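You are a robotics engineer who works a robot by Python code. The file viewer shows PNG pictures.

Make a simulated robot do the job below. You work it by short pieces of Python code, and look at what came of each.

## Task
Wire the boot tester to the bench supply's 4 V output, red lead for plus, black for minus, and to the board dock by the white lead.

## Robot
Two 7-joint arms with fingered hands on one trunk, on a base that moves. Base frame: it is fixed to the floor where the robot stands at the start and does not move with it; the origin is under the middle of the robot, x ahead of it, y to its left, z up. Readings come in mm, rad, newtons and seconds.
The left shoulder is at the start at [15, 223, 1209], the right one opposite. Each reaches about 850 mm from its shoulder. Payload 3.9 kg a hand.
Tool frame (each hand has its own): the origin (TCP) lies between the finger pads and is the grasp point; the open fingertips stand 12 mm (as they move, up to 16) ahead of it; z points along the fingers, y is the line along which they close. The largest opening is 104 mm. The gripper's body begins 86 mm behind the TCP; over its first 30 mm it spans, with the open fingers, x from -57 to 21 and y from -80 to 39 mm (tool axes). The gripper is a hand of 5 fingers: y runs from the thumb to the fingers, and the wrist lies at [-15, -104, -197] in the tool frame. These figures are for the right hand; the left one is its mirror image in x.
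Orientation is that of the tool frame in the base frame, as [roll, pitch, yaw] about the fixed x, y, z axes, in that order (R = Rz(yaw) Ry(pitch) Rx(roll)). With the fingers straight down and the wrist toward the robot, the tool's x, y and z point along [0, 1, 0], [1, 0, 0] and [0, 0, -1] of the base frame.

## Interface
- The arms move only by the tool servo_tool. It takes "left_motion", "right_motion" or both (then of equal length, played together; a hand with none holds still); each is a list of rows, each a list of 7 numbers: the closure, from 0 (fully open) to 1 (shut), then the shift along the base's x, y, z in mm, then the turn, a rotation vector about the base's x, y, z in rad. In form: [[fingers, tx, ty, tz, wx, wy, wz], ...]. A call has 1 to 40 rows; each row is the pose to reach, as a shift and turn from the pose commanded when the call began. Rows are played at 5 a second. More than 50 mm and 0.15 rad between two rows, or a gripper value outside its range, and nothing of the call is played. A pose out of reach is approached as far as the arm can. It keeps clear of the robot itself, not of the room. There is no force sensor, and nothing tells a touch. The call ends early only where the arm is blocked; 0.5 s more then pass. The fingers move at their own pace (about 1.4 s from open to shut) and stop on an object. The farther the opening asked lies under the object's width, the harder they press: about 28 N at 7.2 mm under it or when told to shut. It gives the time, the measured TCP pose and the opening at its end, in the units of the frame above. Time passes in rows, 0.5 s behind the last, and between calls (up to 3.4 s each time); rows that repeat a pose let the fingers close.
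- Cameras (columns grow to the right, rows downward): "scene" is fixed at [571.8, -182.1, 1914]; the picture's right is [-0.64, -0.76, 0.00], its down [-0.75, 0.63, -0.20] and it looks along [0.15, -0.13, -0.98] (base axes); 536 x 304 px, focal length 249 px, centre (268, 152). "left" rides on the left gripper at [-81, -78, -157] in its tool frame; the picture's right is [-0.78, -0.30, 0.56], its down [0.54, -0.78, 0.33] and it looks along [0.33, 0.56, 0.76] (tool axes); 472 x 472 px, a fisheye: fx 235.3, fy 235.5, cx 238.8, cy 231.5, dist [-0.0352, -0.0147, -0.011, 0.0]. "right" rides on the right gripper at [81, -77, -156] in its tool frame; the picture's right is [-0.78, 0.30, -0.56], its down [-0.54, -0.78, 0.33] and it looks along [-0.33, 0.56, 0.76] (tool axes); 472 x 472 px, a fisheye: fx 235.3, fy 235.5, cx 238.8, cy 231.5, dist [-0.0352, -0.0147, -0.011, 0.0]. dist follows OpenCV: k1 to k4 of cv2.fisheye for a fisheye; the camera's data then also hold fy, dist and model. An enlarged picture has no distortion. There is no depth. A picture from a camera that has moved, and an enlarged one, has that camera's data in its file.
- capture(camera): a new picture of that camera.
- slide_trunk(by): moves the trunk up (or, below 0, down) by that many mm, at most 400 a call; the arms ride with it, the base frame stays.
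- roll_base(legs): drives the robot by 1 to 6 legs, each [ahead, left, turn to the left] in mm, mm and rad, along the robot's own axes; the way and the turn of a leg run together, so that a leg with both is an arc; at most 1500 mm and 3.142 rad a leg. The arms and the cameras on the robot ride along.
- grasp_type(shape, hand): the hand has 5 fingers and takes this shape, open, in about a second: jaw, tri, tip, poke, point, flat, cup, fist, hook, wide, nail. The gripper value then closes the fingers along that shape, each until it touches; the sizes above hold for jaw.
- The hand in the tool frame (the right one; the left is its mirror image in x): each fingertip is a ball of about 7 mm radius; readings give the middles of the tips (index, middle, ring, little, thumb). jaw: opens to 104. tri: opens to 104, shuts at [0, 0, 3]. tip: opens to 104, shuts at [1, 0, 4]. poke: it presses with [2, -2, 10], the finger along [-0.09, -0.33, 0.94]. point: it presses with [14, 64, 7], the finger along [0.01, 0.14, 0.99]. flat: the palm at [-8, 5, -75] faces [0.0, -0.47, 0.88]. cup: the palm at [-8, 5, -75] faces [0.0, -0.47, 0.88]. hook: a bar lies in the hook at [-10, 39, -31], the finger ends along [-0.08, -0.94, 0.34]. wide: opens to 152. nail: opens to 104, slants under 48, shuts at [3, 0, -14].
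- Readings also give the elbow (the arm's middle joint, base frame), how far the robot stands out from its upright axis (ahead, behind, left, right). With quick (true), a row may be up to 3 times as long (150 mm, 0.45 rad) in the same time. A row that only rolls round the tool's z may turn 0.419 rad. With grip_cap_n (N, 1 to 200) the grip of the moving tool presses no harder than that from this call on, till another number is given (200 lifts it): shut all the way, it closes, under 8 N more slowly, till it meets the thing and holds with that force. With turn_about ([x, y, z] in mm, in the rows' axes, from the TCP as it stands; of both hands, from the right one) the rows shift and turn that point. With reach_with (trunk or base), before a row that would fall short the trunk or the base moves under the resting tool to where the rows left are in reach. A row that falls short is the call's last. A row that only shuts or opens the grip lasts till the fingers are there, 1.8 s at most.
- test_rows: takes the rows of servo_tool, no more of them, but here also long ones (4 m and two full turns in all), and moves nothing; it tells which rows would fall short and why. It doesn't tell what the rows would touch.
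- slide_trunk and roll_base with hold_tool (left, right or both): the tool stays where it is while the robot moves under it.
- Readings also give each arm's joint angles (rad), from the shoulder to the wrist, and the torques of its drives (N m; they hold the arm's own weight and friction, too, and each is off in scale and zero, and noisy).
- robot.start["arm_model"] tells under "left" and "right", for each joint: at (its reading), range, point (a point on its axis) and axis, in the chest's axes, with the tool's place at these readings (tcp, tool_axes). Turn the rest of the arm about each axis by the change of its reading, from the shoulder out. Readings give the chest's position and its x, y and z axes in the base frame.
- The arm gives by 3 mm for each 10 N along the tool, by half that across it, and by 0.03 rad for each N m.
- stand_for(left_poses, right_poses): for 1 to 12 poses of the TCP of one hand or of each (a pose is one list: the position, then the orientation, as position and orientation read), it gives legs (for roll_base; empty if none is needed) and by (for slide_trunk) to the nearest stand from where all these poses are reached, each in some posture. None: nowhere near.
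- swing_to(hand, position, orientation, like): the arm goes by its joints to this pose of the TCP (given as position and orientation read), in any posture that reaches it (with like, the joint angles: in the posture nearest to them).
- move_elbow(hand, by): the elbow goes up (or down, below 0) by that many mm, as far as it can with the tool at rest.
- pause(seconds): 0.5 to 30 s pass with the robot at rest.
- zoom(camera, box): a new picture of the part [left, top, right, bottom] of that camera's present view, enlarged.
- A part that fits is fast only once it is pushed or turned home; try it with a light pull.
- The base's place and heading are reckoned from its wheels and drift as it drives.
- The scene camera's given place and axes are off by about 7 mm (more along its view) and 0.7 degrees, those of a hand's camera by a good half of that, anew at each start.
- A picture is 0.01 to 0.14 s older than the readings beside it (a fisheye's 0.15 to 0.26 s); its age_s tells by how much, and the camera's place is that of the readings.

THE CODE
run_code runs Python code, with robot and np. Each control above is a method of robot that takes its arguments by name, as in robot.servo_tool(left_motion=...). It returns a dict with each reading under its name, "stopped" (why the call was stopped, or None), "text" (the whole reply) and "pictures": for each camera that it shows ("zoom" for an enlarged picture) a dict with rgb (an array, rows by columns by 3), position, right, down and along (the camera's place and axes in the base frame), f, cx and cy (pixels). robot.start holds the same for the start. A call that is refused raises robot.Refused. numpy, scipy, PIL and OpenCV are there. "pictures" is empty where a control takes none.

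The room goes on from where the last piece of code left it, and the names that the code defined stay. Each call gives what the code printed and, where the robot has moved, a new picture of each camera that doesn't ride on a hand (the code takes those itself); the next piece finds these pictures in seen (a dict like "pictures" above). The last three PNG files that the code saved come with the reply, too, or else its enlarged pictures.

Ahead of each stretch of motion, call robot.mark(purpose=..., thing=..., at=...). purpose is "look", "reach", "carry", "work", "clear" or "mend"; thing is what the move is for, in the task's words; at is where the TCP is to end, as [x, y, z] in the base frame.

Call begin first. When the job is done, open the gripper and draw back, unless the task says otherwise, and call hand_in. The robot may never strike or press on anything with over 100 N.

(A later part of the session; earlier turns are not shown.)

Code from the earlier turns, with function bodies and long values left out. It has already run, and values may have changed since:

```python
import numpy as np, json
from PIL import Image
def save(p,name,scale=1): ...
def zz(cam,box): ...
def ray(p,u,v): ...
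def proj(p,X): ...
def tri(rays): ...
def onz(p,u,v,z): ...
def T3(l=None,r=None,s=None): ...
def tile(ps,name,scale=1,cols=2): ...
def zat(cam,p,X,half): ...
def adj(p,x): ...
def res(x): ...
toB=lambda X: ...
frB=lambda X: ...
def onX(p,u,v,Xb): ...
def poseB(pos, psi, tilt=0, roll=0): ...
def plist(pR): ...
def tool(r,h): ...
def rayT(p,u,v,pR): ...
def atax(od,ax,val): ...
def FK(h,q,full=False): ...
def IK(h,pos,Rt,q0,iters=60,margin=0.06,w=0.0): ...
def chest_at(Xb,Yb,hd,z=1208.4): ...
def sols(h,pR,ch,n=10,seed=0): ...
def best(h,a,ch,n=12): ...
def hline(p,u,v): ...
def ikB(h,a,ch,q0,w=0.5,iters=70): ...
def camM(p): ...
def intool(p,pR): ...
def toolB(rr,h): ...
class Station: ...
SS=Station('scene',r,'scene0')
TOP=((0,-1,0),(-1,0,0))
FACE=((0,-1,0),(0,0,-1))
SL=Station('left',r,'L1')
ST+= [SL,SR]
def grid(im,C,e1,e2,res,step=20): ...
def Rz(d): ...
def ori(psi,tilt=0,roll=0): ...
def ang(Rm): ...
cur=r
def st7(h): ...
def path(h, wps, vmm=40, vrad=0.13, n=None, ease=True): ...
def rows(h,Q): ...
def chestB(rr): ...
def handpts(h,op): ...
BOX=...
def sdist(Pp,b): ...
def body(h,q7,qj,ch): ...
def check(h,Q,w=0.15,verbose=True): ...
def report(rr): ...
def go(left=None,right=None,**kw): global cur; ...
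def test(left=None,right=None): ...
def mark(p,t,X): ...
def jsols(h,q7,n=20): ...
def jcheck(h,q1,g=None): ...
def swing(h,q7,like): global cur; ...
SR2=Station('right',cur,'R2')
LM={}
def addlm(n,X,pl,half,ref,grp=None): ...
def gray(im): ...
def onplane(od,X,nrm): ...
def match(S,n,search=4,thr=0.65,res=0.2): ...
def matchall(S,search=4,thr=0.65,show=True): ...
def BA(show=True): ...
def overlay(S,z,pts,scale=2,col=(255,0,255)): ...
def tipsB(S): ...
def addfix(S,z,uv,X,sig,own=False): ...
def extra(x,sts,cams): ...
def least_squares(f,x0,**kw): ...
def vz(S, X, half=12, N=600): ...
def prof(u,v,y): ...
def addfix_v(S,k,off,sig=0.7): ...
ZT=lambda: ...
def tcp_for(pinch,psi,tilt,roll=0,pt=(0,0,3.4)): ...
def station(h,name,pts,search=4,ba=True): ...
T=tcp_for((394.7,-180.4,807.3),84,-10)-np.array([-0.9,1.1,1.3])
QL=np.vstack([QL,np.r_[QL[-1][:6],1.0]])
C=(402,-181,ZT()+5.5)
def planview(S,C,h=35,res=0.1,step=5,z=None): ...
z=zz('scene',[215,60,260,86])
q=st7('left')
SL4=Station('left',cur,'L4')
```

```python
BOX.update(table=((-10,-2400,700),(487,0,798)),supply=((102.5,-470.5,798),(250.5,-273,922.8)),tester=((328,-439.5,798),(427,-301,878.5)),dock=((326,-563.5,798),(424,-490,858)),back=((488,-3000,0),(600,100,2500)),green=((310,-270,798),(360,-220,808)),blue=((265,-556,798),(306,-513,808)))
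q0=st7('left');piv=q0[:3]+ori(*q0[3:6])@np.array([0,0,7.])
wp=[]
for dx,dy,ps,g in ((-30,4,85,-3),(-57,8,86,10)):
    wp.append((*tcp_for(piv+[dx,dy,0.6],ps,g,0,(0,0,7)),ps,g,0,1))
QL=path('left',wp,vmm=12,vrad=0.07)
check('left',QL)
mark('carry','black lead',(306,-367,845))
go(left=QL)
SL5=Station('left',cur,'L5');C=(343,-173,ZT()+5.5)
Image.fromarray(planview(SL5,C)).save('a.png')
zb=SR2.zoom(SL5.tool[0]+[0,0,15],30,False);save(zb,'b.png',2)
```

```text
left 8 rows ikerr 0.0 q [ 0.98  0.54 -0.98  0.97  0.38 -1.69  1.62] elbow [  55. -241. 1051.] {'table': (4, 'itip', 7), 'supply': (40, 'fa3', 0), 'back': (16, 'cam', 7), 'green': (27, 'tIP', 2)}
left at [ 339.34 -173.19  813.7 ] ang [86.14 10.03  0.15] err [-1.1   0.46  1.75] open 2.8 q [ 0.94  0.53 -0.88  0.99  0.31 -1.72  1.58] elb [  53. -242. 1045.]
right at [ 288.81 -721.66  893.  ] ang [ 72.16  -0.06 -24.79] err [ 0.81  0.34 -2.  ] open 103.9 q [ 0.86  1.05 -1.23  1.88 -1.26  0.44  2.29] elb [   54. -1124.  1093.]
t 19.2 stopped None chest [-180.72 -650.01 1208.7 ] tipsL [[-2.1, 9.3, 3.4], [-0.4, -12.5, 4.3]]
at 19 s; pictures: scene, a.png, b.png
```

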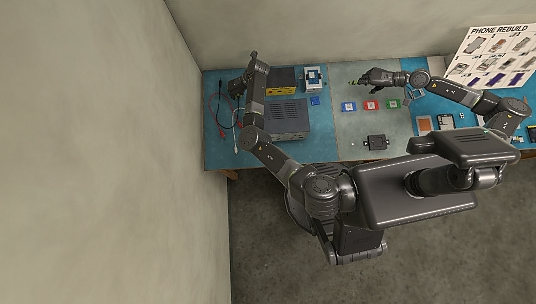

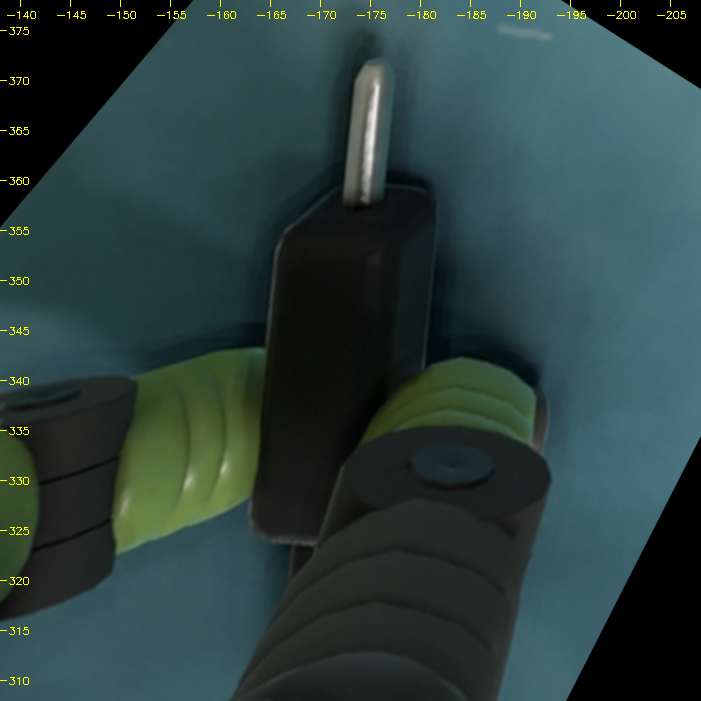

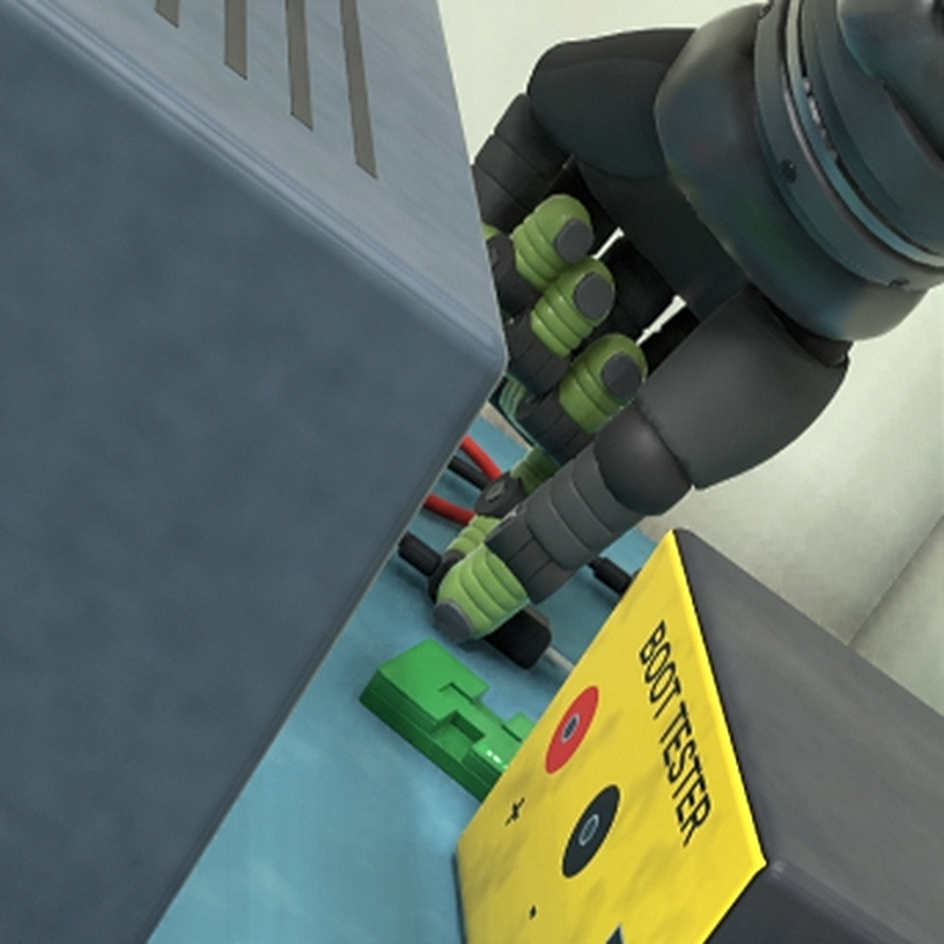

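```python
q0=st7('left')
QL=path('left',[(338,-176,845,87,10,0,1),(325,-235,893,89,11,0,1),(305,-320,900,89.6,13,0,1),(291,-366,898,89.6,14,0,1)],vmm=22,vrad=0.07)
QL=np.vstack([q0,q0,QL])
check('left',QL);test(QL)
go(left=QL,grip_cap_n=200)
pin=SL5.tool[1].T@(np.array([371.7,-175.4,ZT()+5.5])-SL5.tool[0]);print('pin in tool',pin)
pT=toolB(cur,'left');tipB=pT[0]+pT[1]@pin
SL6=station('left','L6',[tipB,'v1','v2','pcb1','blue',(379,-452,804),'green','tscrL'])
za=SL6.zoom(tipB-[12,0,0],39,False);zb=SR2.zoom(tipB-[20,0,10],30,False)
tile([overlay(SL6,za,[tipB]),overlay(SR2,zb,[tipB])],'a.png',1)
save(SL6.base,'b.png',1.5)
```

```text
left 16 rows ikerr 0.0 q [ 1.61  0.41 -1.98  1.4   1.39 -1.81  2.35] elbow [ 123. -273. 1206.] {'table': (4, 'itip', 1), 'supply': (17, 'rPIP', 15), 'tester': (18, 'ttip', 10), 'back': (16, 'cam', 0), 'green': (29, 'tIP', 0)}
every row is in reach
left fingertips at the last pose, as now bent (base frame): [[898.0, -519.0, 895.0], [894.0, -533.0, 952.0], [881.0, -525.0, 964.0], [873.0, -521.0, 973.0], [884.0, -536.0, 895.0]]
left at [ 290.22 -365.7   900.4 ] ang [89.46 13.69 -0.14] err [-0.78  0.3   2.4 ] open 3.7 q [ 1.4   0.46 -1.63  1.42  1.13 -2.02  2.29] elb [ 109. -261. 1149.]
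right at [ 288.83 -722.02  892.8 ] ang [ 72.16  -0.06 -24.79] err [ 0.83 -0.02 -2.2 ] open 103.9 q [ 0.85  1.04 -1.23  1.87 -1.25  0.44  2.28] elb [   55. -1124.  1092.]
t 22.9 stopped None chest [-179.33 -649.36 1209.8 ] tipsL [[-1.0, 8.1, 5.2], [0.0, -12.1, 2.3]]
pin in tool [-33.72  -0.     4.39]
L6 matched ['v4', 'scB']
cost 49.4
left [-1.44  0.96 -7.32  2.5   3.27 -3.13]
right [-1.3   4.65 -9.15  4.91 -2.59  2.38]
scene [-13.62   1.77  -1.98   5.04   9.46  17.94]
L3 [-1.07 -0.21 -0.11  0.51 -1.23 -0.01] {} 5
L6 [ 0.06 -0.05 -0.1  -0.01  0.5   1.2 ] {} 2
{'t+': [329.1, -325.3, 839.8], 't-': [328.6, -367.3, 839.8], 'tu': [328.0, -414.7, 839.8], 'du': [326.2, -527.9, 840.3], '4+': [103.4, -401.7, 833.3], '4-': [103.1, -444.2, 833.3], 'v1': [232.6, -301.6, 922.3], 'v2': [231.5, -441.8, 922.4], 'scA': [405.8, -216.7, 799.3], 'chip': [369.3, -596.8, 799.5], 'tscrL': [379.2, -289.8, 805.6]}
at 23 s; pictures: scene, a.png, b.png
```

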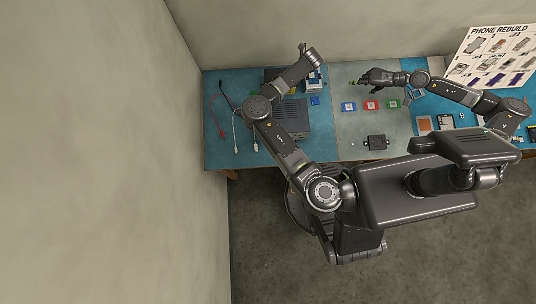

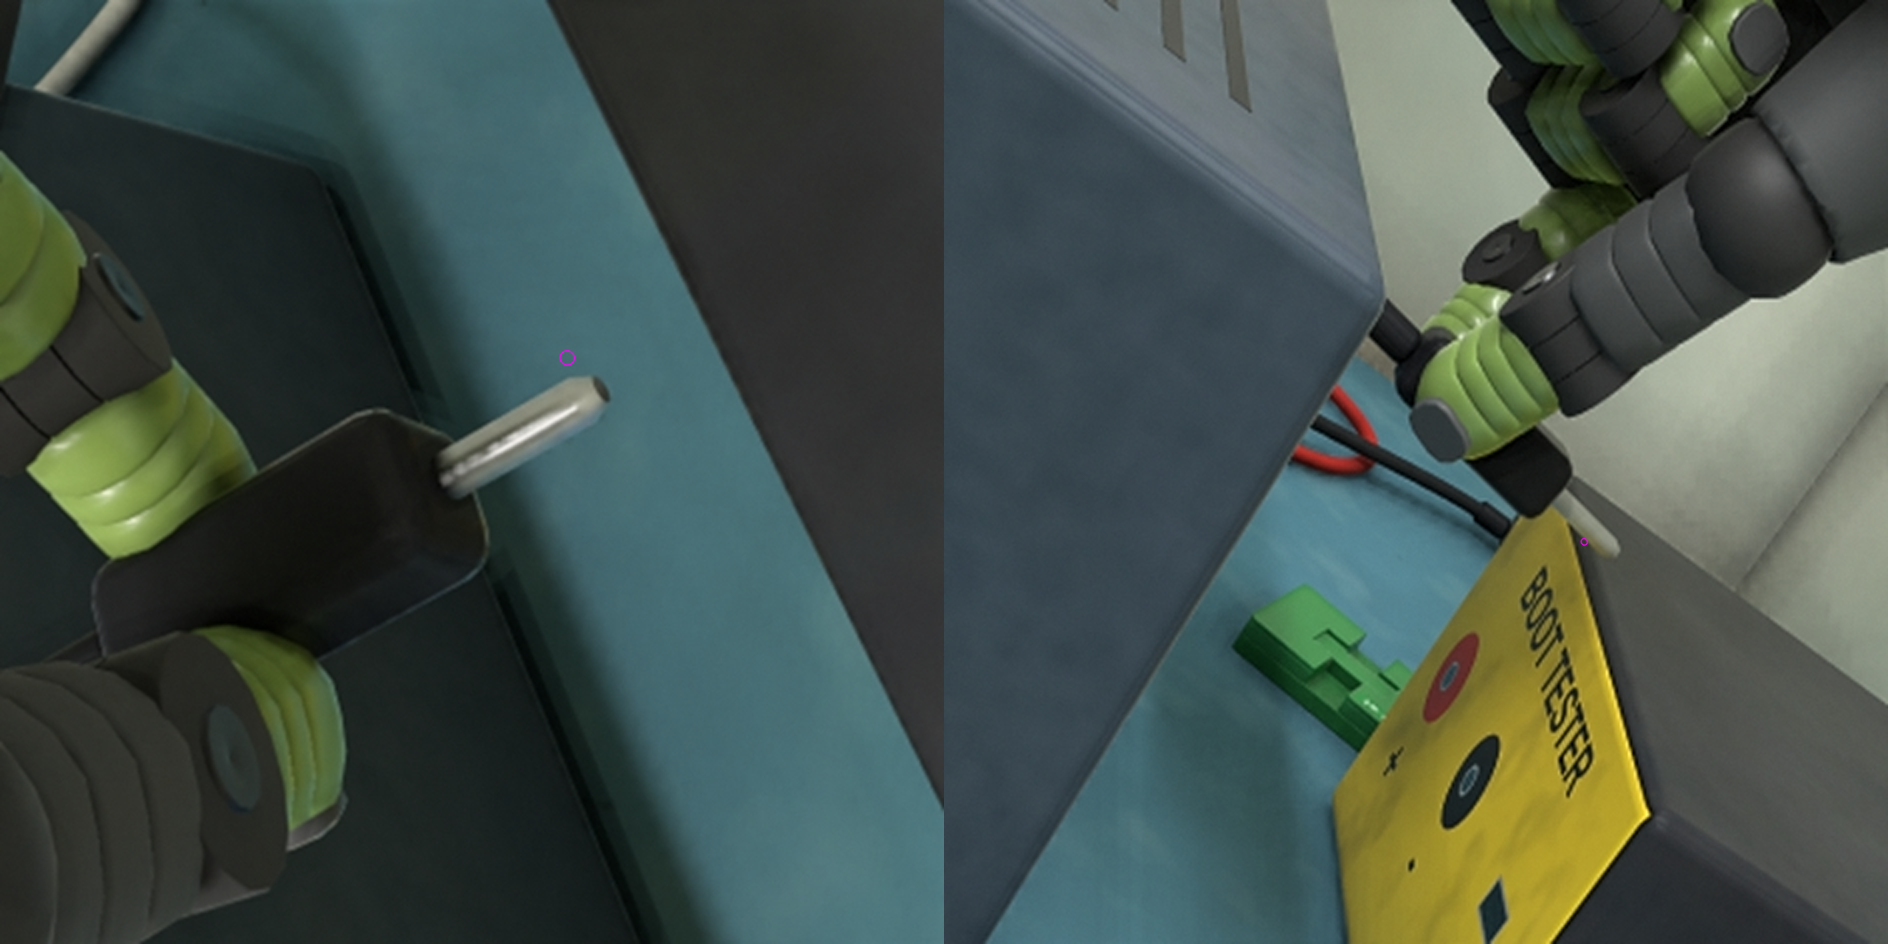

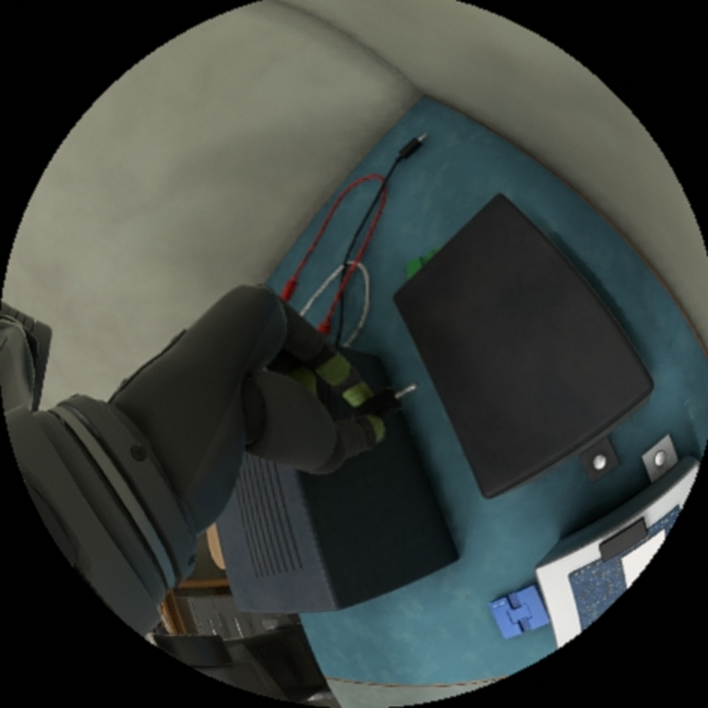

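```python
SL6.obs.pop('scB',None)
for S in ST: S.obs.pop('scB',None)
LM.pop('scB')
BA(False)
addlm('tscrR',onplane(ray(SL.pic(SL.tile((379,-452,804))[0]),*SL.px(SL.tile((379,-452,804))[0],(378.6,-451.5,804.3))),np.array([0,0,804.3]),np.array([0,0,1.])),TOP,6,SL)
addlm('dscrR',(415.5,-578.5,804.3),TOP,6,SL)
SL6.cover([LM[n]['X'] for n in ('dscrL','v4','v2','pcb1','blue','tscrR')]+[(328,-302,878),(328,-439,878)])
matchall(SL6,6,0.55)
ims=[]
for n in ('tscrR','dscrL','blue','pcb1','v2','v4'):
    X=LM[n]['X'];ims+=[LM[n]['ref'].rect(X,*TOP,16,16,0.12),SL6.rect(X,*TOP,16,16,0.12)]
tile(ims,'a.png',1,cols=6)
z=zz('scene',[200,70,290,121]);save(z,'b.png',2)
```

```text
L6 [('v1', 'x', 0.29), ('v2', 'x', 0.55), ('v3', 'x', 0.15), ('v4', 0.0, -0.1, 0.83), ('tscrL', 'x', 0.56), ('scA', 'x', 0.19), ('scC', 'x', 0.52), ('scE', 'x', 0.25), ('green', 'x', 0.11), ('blue', 0.6, 4.1, 0.58), ('tscrR', -1.4, 2.7, 0.75)]
at 23 s; pictures: a.png, b.png
```

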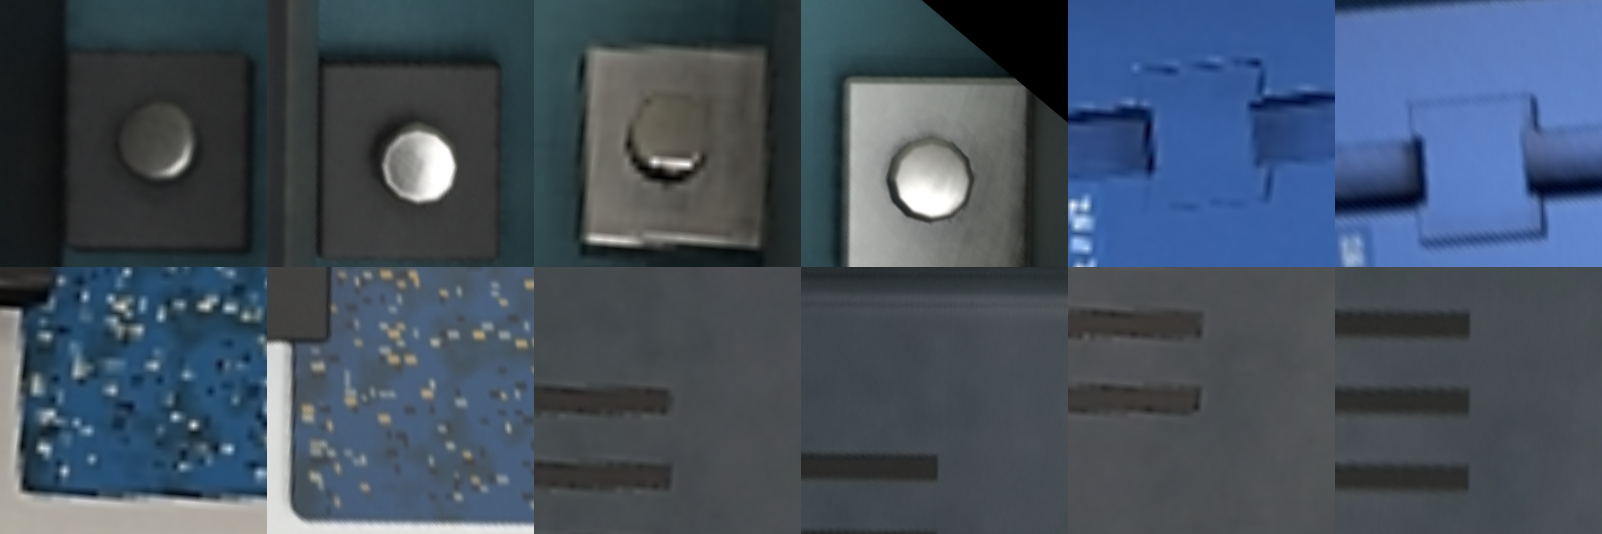

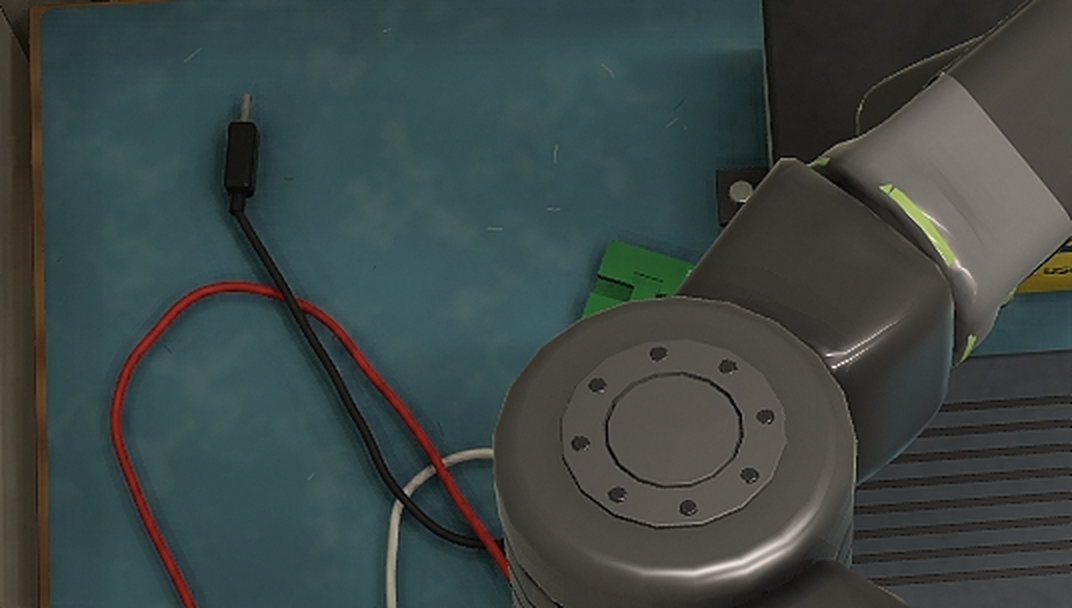

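```python
def setobs(S,n,a,b):
    X=LM[n]['X'];e1,e2=map(np.array,LM[n]['pl']);z=S.tile(X)[0];S.obs[n]=(z,S.px(z,X+a*e1+b*e2),1.0)
setobs(SL6,'v2',0.05,8.1);setobs(SL6,'v4',0.2,9.2);setobs(SL6,'pcb1',0.5,3.3)
BA(False)
for k in range(2):
    for S in ST[1:]: matchall(S,3,0.6,False)
    BA(k==1)
print(list(SL6.obs))
def tri2(a,b): return tri([a[0].ray(a[1],*a[2]),b[0].ray(b[1],*b[2])])
tip=tri2((SL6,za,(300,195)),(SR2,zb,((1616-944)/2,549/2)));base=tri2((SL6,za,(226,240)),(SR2,zb,((1561-944)/2,491/2)))
print(tip,base,np.linalg.norm(tip[0]-base[0]))
```

```text
cost 53.6
left [-0.37  1.17 -7.28  2.09  0.19 -6.16]
right [ -0.77   3.97 -10.17   3.74  -4.21   3.44]
scene [-3.32  2.68  0.82  6.22  1.91 15.56]
scene0 [-0.  0. -0. -0.  0.  0.] {} 29
L1 [-0.03  0.27 -0.38 -0.37 -0.58 -0.62] {'v2': 0.3, 'tu': 0.3} 13
R1 [-0.71  0.22 -0.11 -0.17 -1.29 -1.31] {'dscrR': 0.3} 7
L2 [ 0.64  0.26 -0.01 -0.58  0.91 -0.05] {} 5
R2 [ 0.87  0.   -0.32  0.24  1.33  1.43] {'tu': 0.3} 15
L3 [-0.96 -0.05  0.04  0.36 -0.99  0.26] {} 5
L6 [ 0.93 -0.3   0.12  0.49  1.18 -0.05] {} 4
{'t+': [328.2, -326.0, 841.2], 't-': [327.8, -368.0, 841.2], 'tu': [327.1, -415.0, 841.2], 'du': [325.8, -527.7, 841.3], '4+': [103.8, -403.1, 833.6], '4-': [103.5, -445.4, 833.6], 'v1': [231.6, -303.5, 924.2], 'v2': [230.7, -443.1, 924.3], 'scA': [406.2, -217.1, 798.3], 'chip': [369.3, -596.0, 799.7], 'tscrL': [379.7, -290.4, 804.3]}
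['v4', 'tscrR', 'v2', 'pcb1']
(array([ 325.59, -371.43,  891.86]), [1.3, 1.3]) (array([ 313.05, -371.02,  894.03]), [1.4, 1.4]) 12.738357365971966
at 23 s; pictures: none, as the robot has not moved
```

```python
cur=robot.move_elbow(hand='left',by=45);report(cur)
ST.remove(SL6)
SL7=station('left','L7',[tipB,'v2','v4','pcb1','blue','tscrR','dscrL'],3,False)
SR3=station('right','R3',['t-','du','pcb1','v2','chip'],3,False)
BA(3)
za=SL7.zoom(tipB-[12,0,0],39,False);zb=SR3.zoom(tipB-[20,0,10],30,False)
tile([overlay(SL7,za,[tip[0]]),overlay(SR3,zb,[tip[0],LM['t-']['X']])],'a.png',1)
```

```text
left at [ 288.92 -366.29  899.8 ] ang [89.46 13.69 -0.14] err [-2.08 -0.29  1.8 ] open 3.7 q [ 1.59  0.42 -1.95  1.42  1.36 -1.83  2.36] elb [ 120. -269. 1203.]
right at [ 289.55 -723.35  893.5 ] ang [ 72.16  -0.06 -24.79] err [ 1.55 -1.35 -1.5 ] open 103.9 q [ 0.85  1.04 -1.23  1.87 -1.25  0.44  2.28] elb [   55. -1124.  1092.]
t 24.4 stopped None chest [-180.15 -649.59 1211.4 ] tipsL [[-1.0, 8.1, 5.2], [-1.0, -11.5, 2.9]]
L7 matched ['v2', 'v4', 'tscrR']
R3 matched ['v2', 'v4', 'chip', 'pcb1', 'pcb2', 't+', 't-', 'tB', 'tR', 'du', 'dB', 'dK']
cost 59.9
left [-0.49  1.23 -7.54  2.09  0.85 -5.2 ]
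right [ -0.81   3.6  -10.57   2.38  -3.79   1.91]
scene [-5.65  3.25  0.72  6.56  3.47 17.23]
L3 [-0.95 -0.07  0.08  0.38 -0.99  0.27] {} 5
L7 [ 0.87 -0.22 -0.08  0.19  0.88 -0.23] {} 3
R3 [ 0.57 -0.01 -0.05 -0.7   0.02 -1.8 ] {} 12
{'t+': [328.1, -326.0, 841.2], 't-': [327.6, -367.9, 841.2], 'tu': [326.9, -415.0, 841.2], 'du': [325.3, -527.8, 841.1], '4+': [103.5, -402.6, 833.5], '4-': [103.1, -445.0, 833.5], 'v1': [231.5, -303.1, 924.0], 'v2': [230.5, -442.8, 924.0], 'scA': [406.1, -217.2, 798.4], 'chip': [368.8, -596.2, 799.7], 'tscrL': [379.6, -290.5, 804.4]}
at 24 s; pictures: scene, a.png
```

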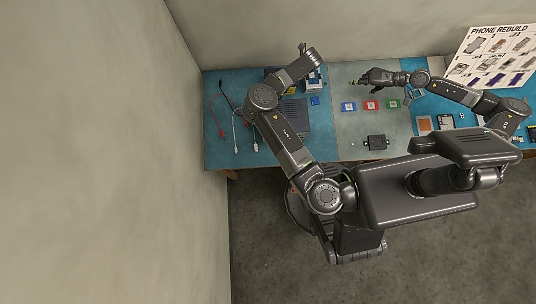

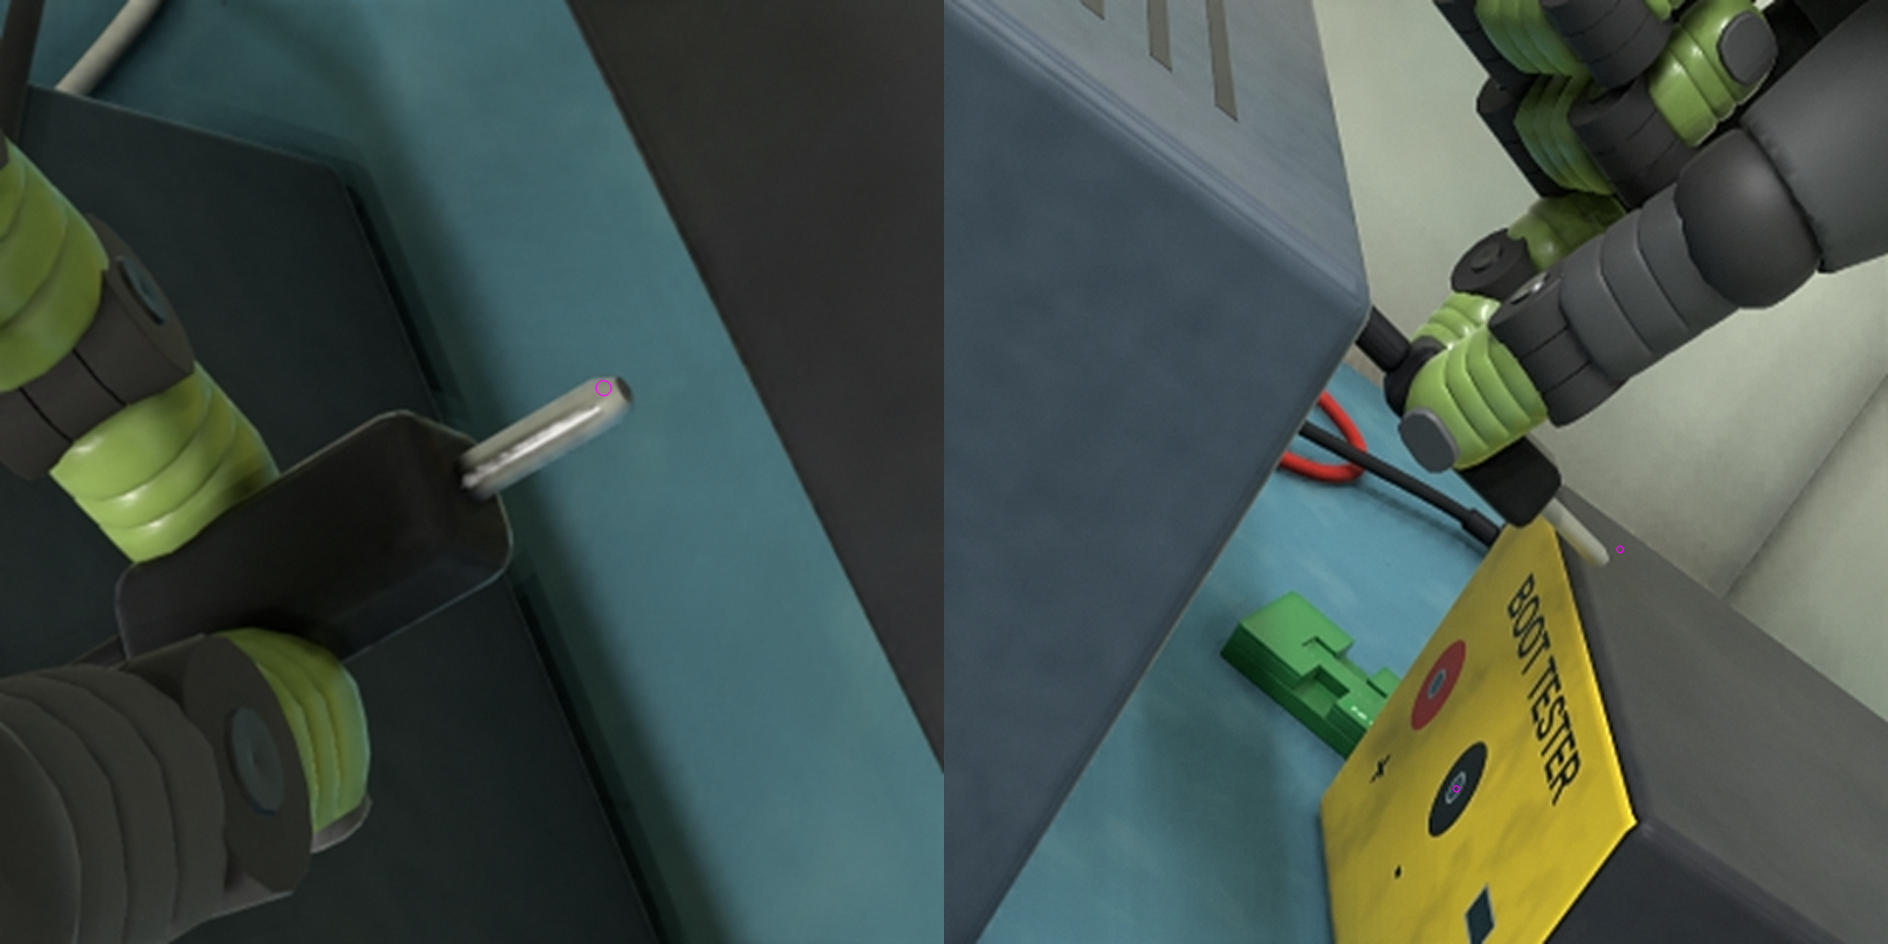

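```python
tip=tri2((SL7,za,(312,195)),(SR3,zb,((1603-944)/2,561/2)));base=tri2((SL7,za,(238,240.5)),(SR3,zb,((1549-944)/2,501/2)))
d=tip[0]-base[0];print(tip,base,np.linalg.norm(d),'yaw',np.degrees(np.arctan2(d[1],d[0])),'pitch',np.degrees(np.arcsin(d[2]/np.linalg.norm(d))))
pin=(tip[0]-SL7.tool[0])@SL7.tool[1];print('pin in tool',pin)
SL7.cover([(328,-302,880),(328,-439,880),(328,-370,880),(425,-439,880),(425,-302,880),(251,-470,924)])
C=(377,-371,880);tile([grid(SL7.ortho(C,*TOP,80,62,0.2),C,*TOP,0.2,10),grid(SS.ortho(C,*TOP,80,62,0.2),C,*TOP,0.2,10)],'a.png',1)
C=(327.6,-371,842);tile([grid(SR3.ortho(C,*FACE,80,50,0.2),C,*FACE,0.2,10),grid(SS.ortho(C,*FACE,80,50,0.2),C,*FACE,0.2,10)],'b.png',1)
```

```text
(array([ 324.83, -370.52,  888.38]), [0.2, 0.2]) (array([ 312.22, -370.3 ,  890.97]), [0.3, 0.3]) 12.871031679678822 yaw -0.9582272043326363 pitch -11.620685085193436
pin in tool [-37.63  -3.91   2.58]
at 24 s; pictures: a.png, b.png
```

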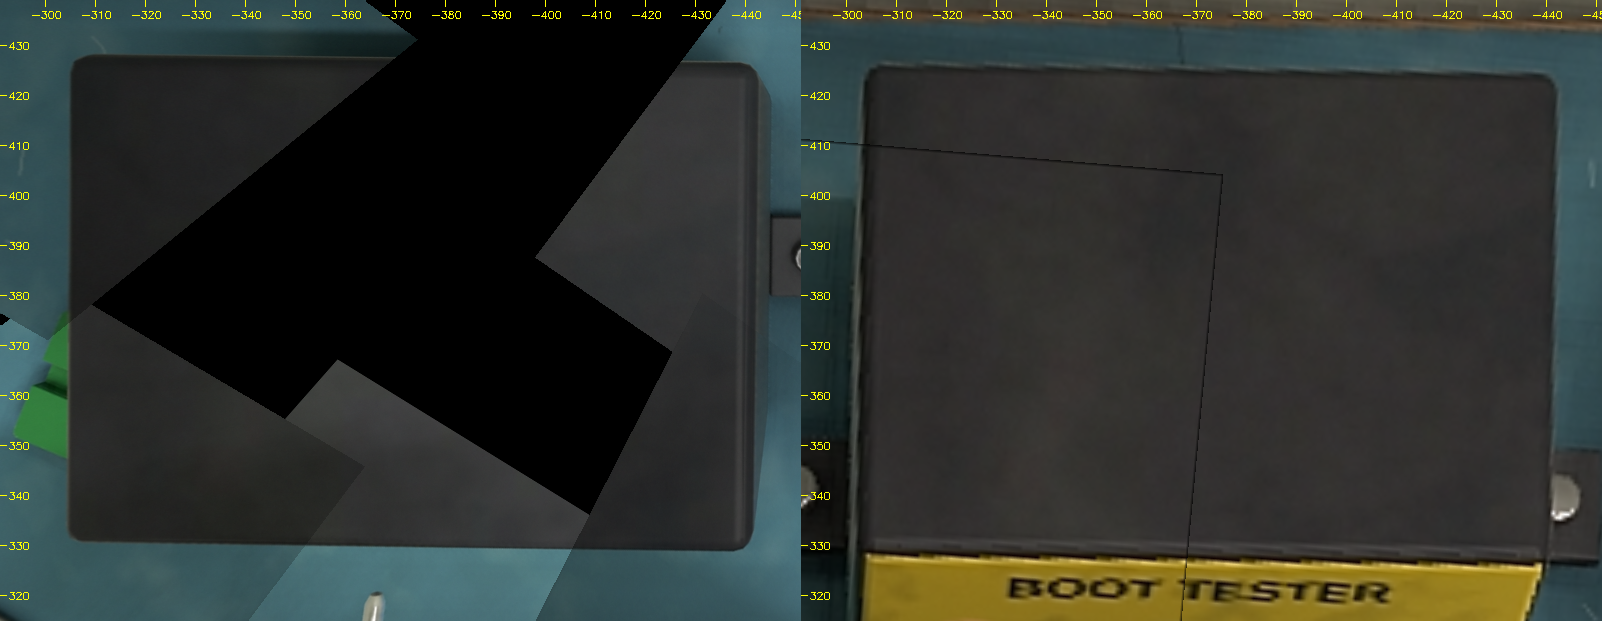

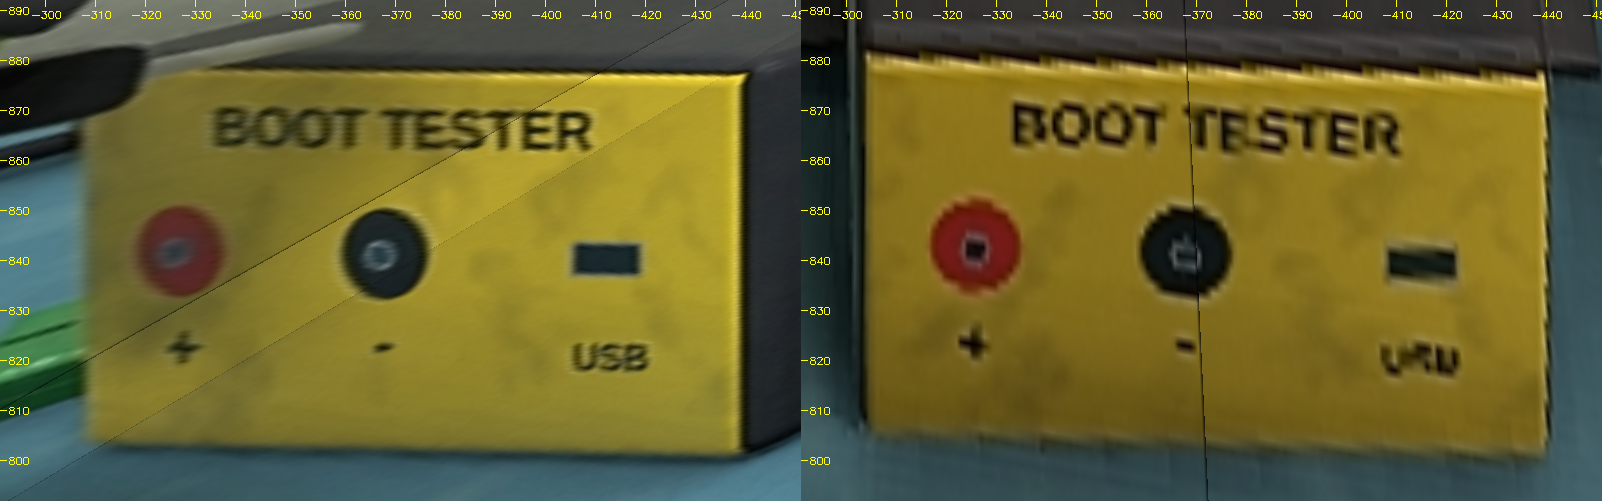

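```python
rel=atax(SR3.ray(zb,(1368-944)/2,327/2),1,-369.8);d=tip[0]-rel
pitch=np.degrees(np.arcsin(d[2]/np.linalg.norm(d)));print('relief',rel,np.linalg.norm(d),pitch)
gam=ang(SL7.tool[1])[1]+pitch;print('gamma',gam)
OFF=np.array([-1.3,0.2,1.8])   # measured minus commanded
Rn=ori(89.4,20,0)
Tt=np.array([335,-369,880+1.9+1.0])-Rn@pin-OFF
drop=37.7*(np.sin(np.radians(20-gam))-np.sin(np.radians(5.5)))
print(Tt,drop)
Q1=path('left',[(*(Tt+[0,0,2]),89.4,20,0,1)],vmm=6,vrad=0.04)
Q2=np.array([np.r_[Tt-[0,0,t],89.4,20,0,1] for t in np.linspace(0,drop+1.6,5)])
QL=np.vstack([Q1,Q2,Q2[-1]])
check('left',QL);test(QL)
mark('work','black lead',Q2[-1])
go(left=QL,grip_cap_n=12)
def look(tipguess,n,ptsL=('v2','v4','pcb1','tscrR'),ptsR=('t-','du','v2'),back=(12,0,0),ba=True,halfR=30):
    global SLc,SRc,za,zb
    SLc=station('left','L%s'%n,list(ptsL),3,False);SRc=station('right','R%s'%n,list(ptsR),3,False)
    if ba:BA(2)
    za=SLc.zoom(tipguess-np.array(back),39,False);zb=SRc.zoom(tipguess-np.array(back),halfR,False)
    tile([overlay(SLc,za,[tipguess]),overlay(SRc,zb,[tipguess])],'a.png',1)
look(np.array([336,-369,882.]),8)
```

```text
relief [ 274.55 -369.8   896.35] 50.91140186163138 -9.00829865659375
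gamma 4.685436937944575
[ 301.86 -364.93  896.39] 6.343871506001328
left 11 rows ikerr 0.0 q [ 1.58  0.32 -2.02  1.21  1.45 -1.82  2.21] elbow [ 136. -299. 1200.] {'supply': (19, 'rPIP', 0), 'tester': (21, 'itip', 9), 'back': (25, 'cam', 4)}
every row is in reach
left fingertips at the last pose, as now bent (base frame): [[907.0, -525.0, 885.0], [911.0, -541.0, 949.0], [899.0, -535.0, 960.0], [891.0, -530.0, 969.0], [895.0, -542.0, 886.0]]
left at [ 299.95 -364.75  889.5 ] ang [89.4  19.94 -0.25] err [-1.91  0.18  1.05] open 2.0 q [ 1.59  0.34 -2.01  1.24  1.45 -1.83  2.21] elb [ 133. -296. 1199.]
right at [ 289.55 -723.35  893.6 ] ang [ 72.16  -0.06 -24.84] err [ 1.55 -1.35 -1.4 ] open 103.9 q [ 0.86  1.05 -1.23  1.88 -1.26  0.44  2.29] elb [   55. -1122.  1092.]
t 27.5 stopped None chest [-178.63 -649.47 1208.2 ] tipsL [[-1.0, 8.1, 5.2], [-1.2, -13.7, 3.8]]
L8 matched ['tscrR']
R8 matched ['pcb1', 'pcb2', 't+', 't-', 'tu', 'tR', 'du', 'dB', 'dK']
cost 68.3
left [-0.25  1.19 -7.78  1.96  0.15 -4.73]
right [ -0.69   3.32 -10.8    1.43  -4.27   2.23]
scene [-3.64  2.93  0.89  6.36  1.93 17.16]
L8 [ 0.58 -0.48 -0.3   0.27  0.64 -0.51] {} 1
R8 [-0.07  0.15  0.3  -1.25 -0.27 -0.62] {'tu': 0.3} 9
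{'t+': [327.9, -326.1, 841.7], 't-': [327.3, -368.1, 841.7], 'tu': [326.6, -415.1, 841.7], 'du': [325.2, -527.8, 841.5], '4+': [103.5, -402.9, 833.5], '4-': [103.2, -445.2, 833.5], 'v1': [231.3, -303.4, 924.5], 'v2': [230.3, -443.0, 924.6], 'scA': [406.1, -217.4, 798.5], 'chip': [368.6, -596.1, 799.9], 'tscrL': [379.6, -290.7, 804.5]}
at 28 s; pictures: scene, a.png
```

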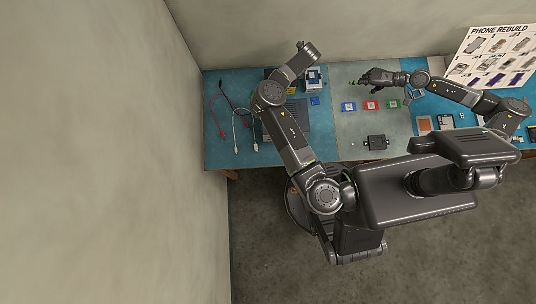

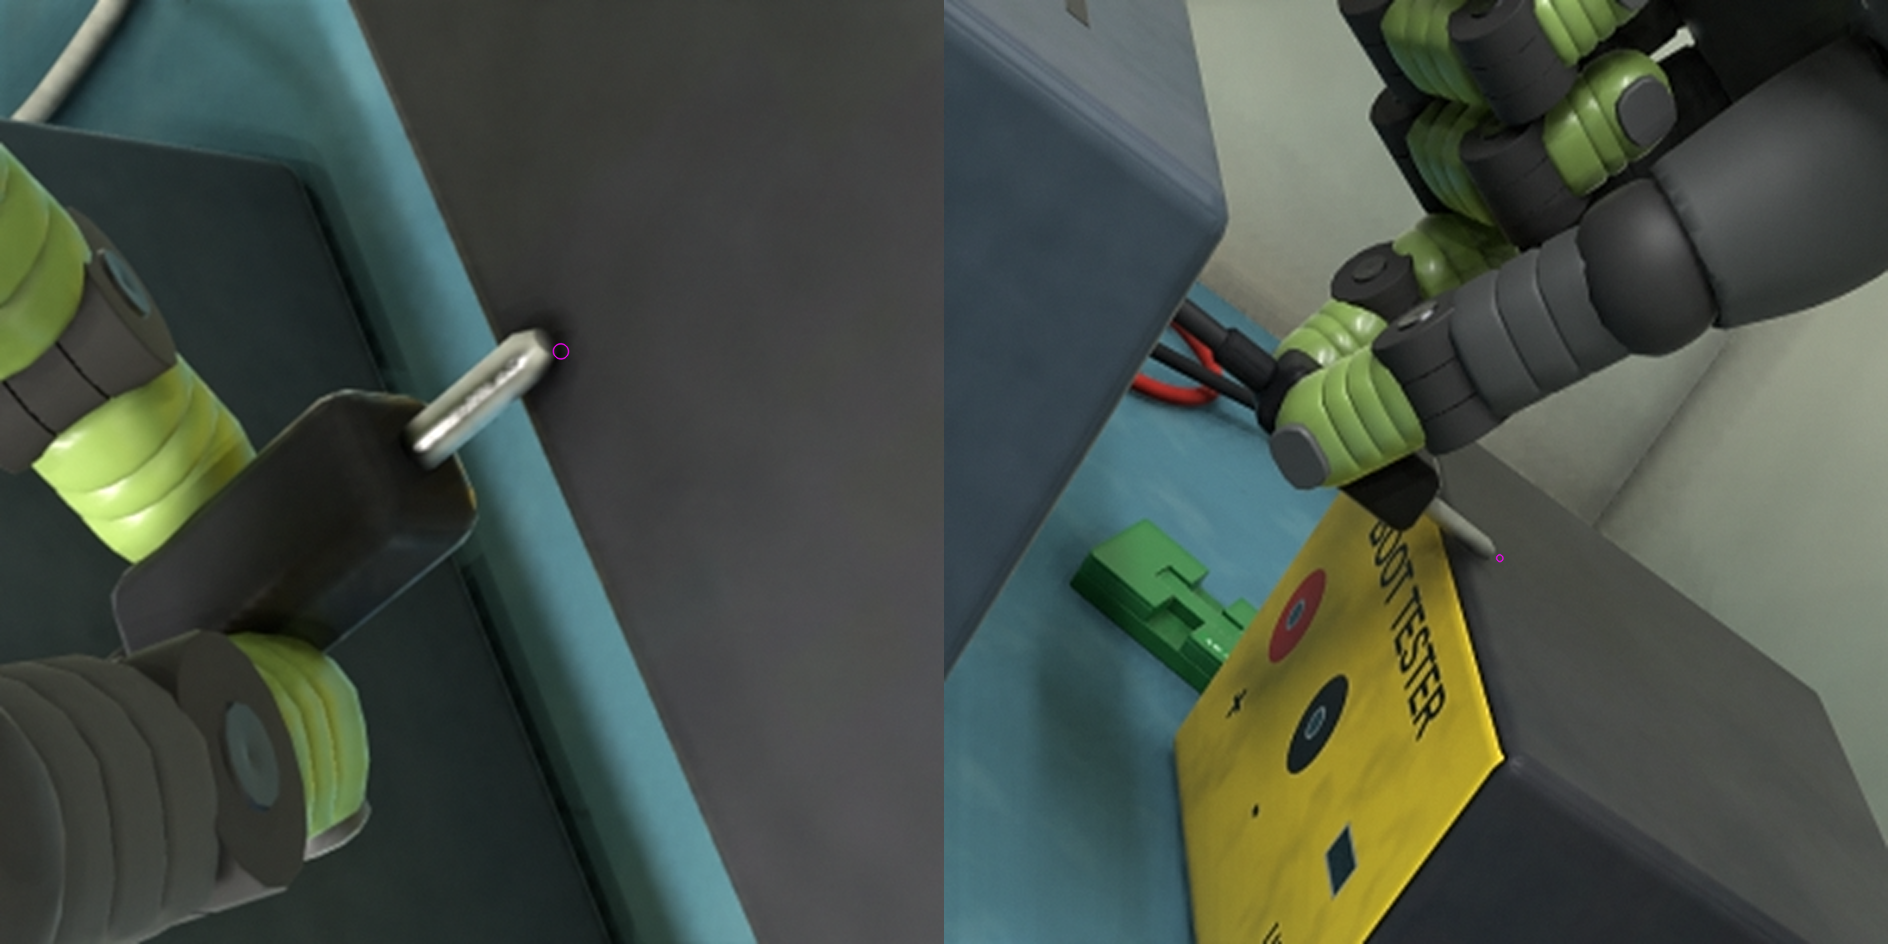

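```python
def meas(tl,tr,bl,br,relR=None,relLen=52):
    tip=tri2((SLc,za,np.array(tl)/2),(SRc,zb,(np.array(tr)-[944,0])/2));base=tri2((SLc,za,np.array(bl)/2),(SRc,zb,(np.array(br)-[944,0])/2))
    d=tip[0]-base[0];yaw=np.arctan2(d[1],d[0]);pit=np.degrees(np.arcsin(d[2]/np.linalg.norm(d)))
    print('tip',tip,'len',round(np.linalg.norm(d),1),'yaw',round(np.degrees(yaw),1),'pitch',round(pit,1))
    if relR is not None:
        rel=onplane(SRc.ray(zb,*((np.array(relR)-[944,0])/2)),tip[0],np.array([-np.sin(yaw),np.cos(yaw),0]));d=tip[0]-rel
        pit=np.degrees(np.arcsin(d[2]/np.linalg.norm(d)));print('  long: len',round(np.linalg.norm(d),1),'pitch',round(pit,1))
    pin=(tip[0]-SLc.tool[0])@SLc.tool[1];ax=(d/np.linalg.norm(d))@SLc.tool[1];print('  in tool',pin,ax,'gamma',round(ang(SLc.tool[1])[1]+pit,1))
    return tip[0],pin,ax
tipW,pin,ax=meas((545,341),(1494,553),(420,448),(1434,507),(1227,340))
q0=st7('left')
QL=np.array([q0+[-1,0,2,0,0,0,0],q0+[-6,0,3,0,0,0,0],q0+[-10,0,2,0,0,0,0],q0+[-11,0,0,0,0,0,0],q0+[-11,0,0,0,0,0,0],q0+[-11,0,0,0,0,0,0]])
mark('carry','black lead',(312,-367,848))
go(left=QL,grip_cap_n=200)
look(tipW-[11,0,0],9)
```

```text
tip (array([ 335.16, -367.57,  881.85]), [0.1, 0.1]) len 12.7 yaw 1.9 pitch -4.0
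  long: len 53.0 pitch -3.7
  in tool [-35.73  -2.48  -4.84] [-0.96  0.04 -0.28] gamma 16.2
left at [ 288.81 -364.63  890.1 ] ang [89.4  19.94 -0.25] err [-2.05  0.3   1.65] open 2.8 q [ 1.59  0.36 -2.01  1.3   1.45 -1.83  2.25] elb [ 131. -286. 1200.]
right at [ 289.61 -723.43  893.6 ] ang [ 72.16  -0.06 -24.84] err [ 1.61 -1.43 -1.4 ] open 103.9 q [ 0.86  1.05 -1.23  1.88 -1.26  0.44  2.29] elb [   55. -1122.  1092.]
t 28.8 stopped None chest [-178.63 -649.47 1208.2 ] tipsL [[-8.5, 3.3, 3.0], [9.6, -2.5, 0.2]]
L9 matched ['v2', 'v4', 'tscrR']
R9 matched ['pcb1', 'pcb2', 't+', 't-', 'tu', 'tB', 'tR', 'du', 'dB', 'dK']
cost 71.7
left [-0.27  1.1  -7.82  1.77  0.19 -4.59]
right [ -0.67   3.28 -10.82   1.03  -4.44   2.25]
scene [-2.78  2.62  0.58  6.04  1.28 17.12]
L9 [-0.03 -0.3   0.07  0.4   0.22  0.34] {} 3
R9 [-0.09  0.04  0.27 -0.98 -0.29 -0.57] {} 10
{'t+': [327.8, -326.2, 841.8], 't-': [327.3, -368.2, 841.8], 'tu': [326.5, -415.1, 841.7], 'du': [325.1, -527.8, 841.5], '4+': [103.5, -403.0, 833.5], '4-': [103.1, -445.3, 833.5], 'v1': [231.3, -303.6, 924.6], 'v2': [230.3, -443.2, 924.7], 'scA': [406.1, -217.4, 798.5], 'chip': [368.6, -596.2, 799.9], 'tscrL': [379.6, -290.7, 804.5]}
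at 29 s; pictures: scene, a.png
```

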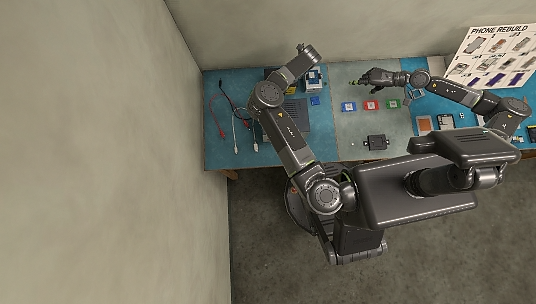

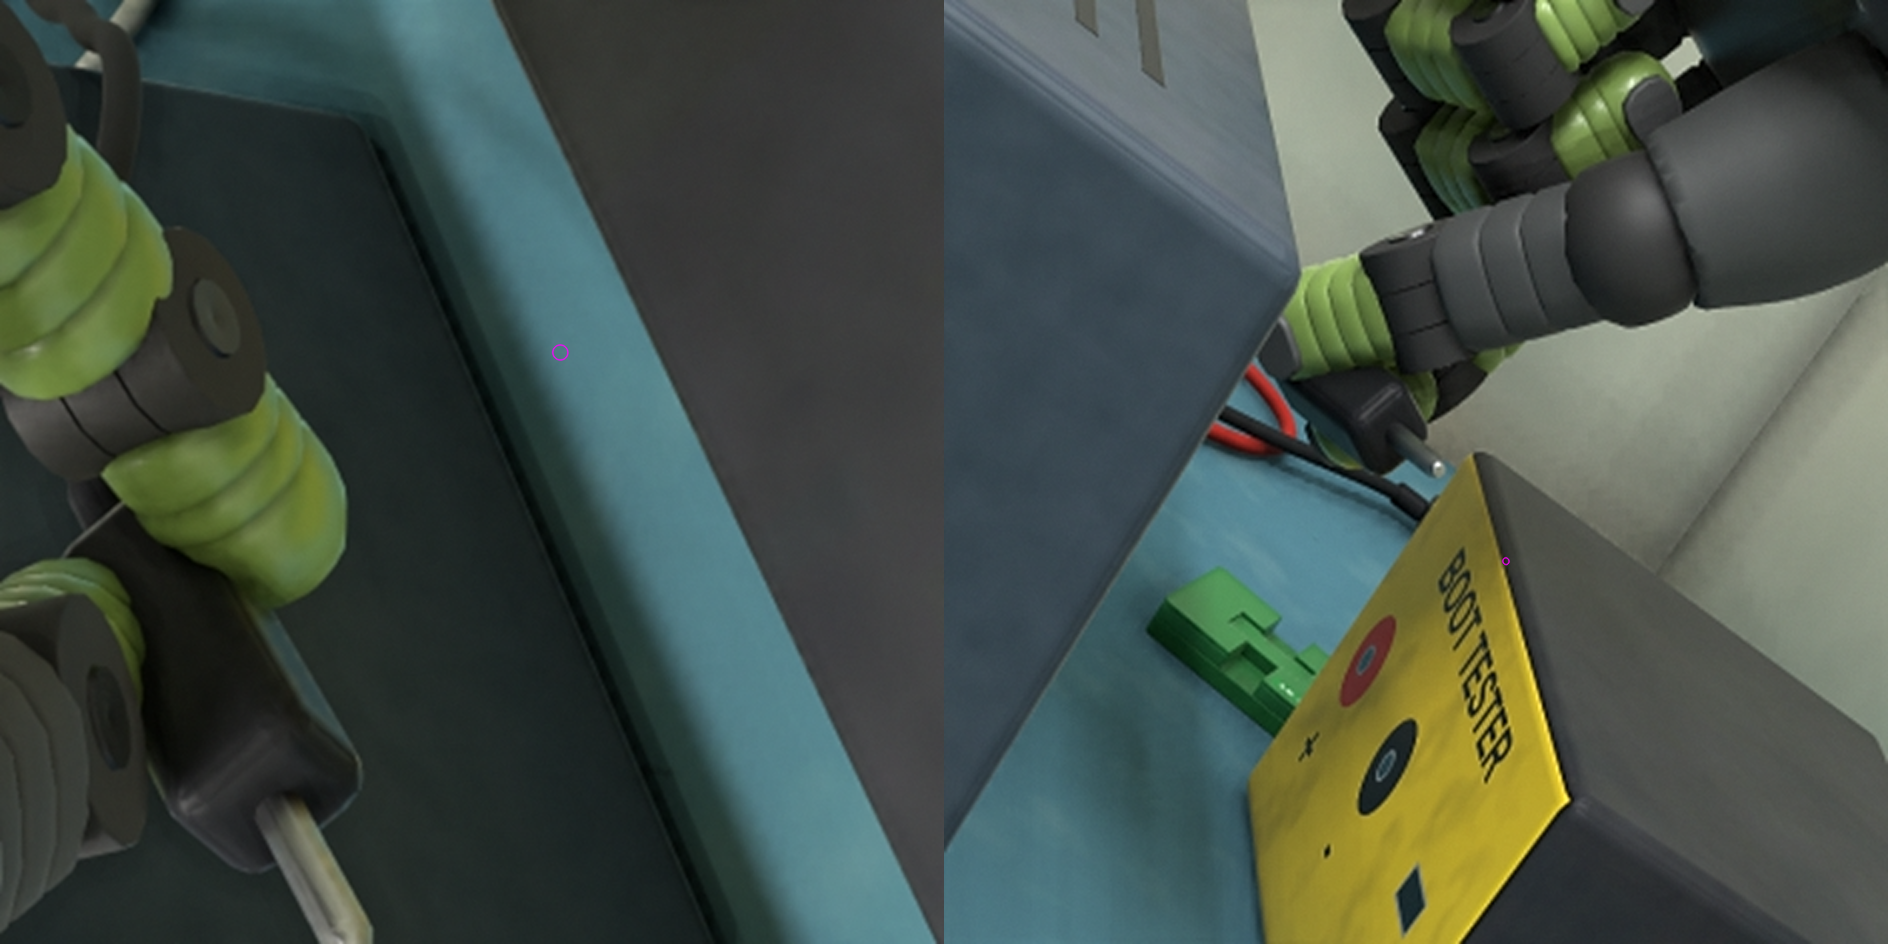

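```python
za=SLc.zoom(SLc.tool[0]+[0,-15,-3],45,False)
tile([overlay(SLc,za,tipsB(SLc)[::4]),overlay(SRc,zb,tipsB(SLc)[::4])],'a.png',1)
z=zz('scene',[200,70,290,121]);save(z,'b.png',2)
print(cur['left_fingertips'])
```

```text
[[-8.5, 3.3, 3.0], [7.6, -2.5, -58.3], [24.9, -4.0, -65.0], [37.0, -5.9, -71.2], [9.6, -2.5, 0.2]]
at 29 s; pictures: a.png, b.png
```

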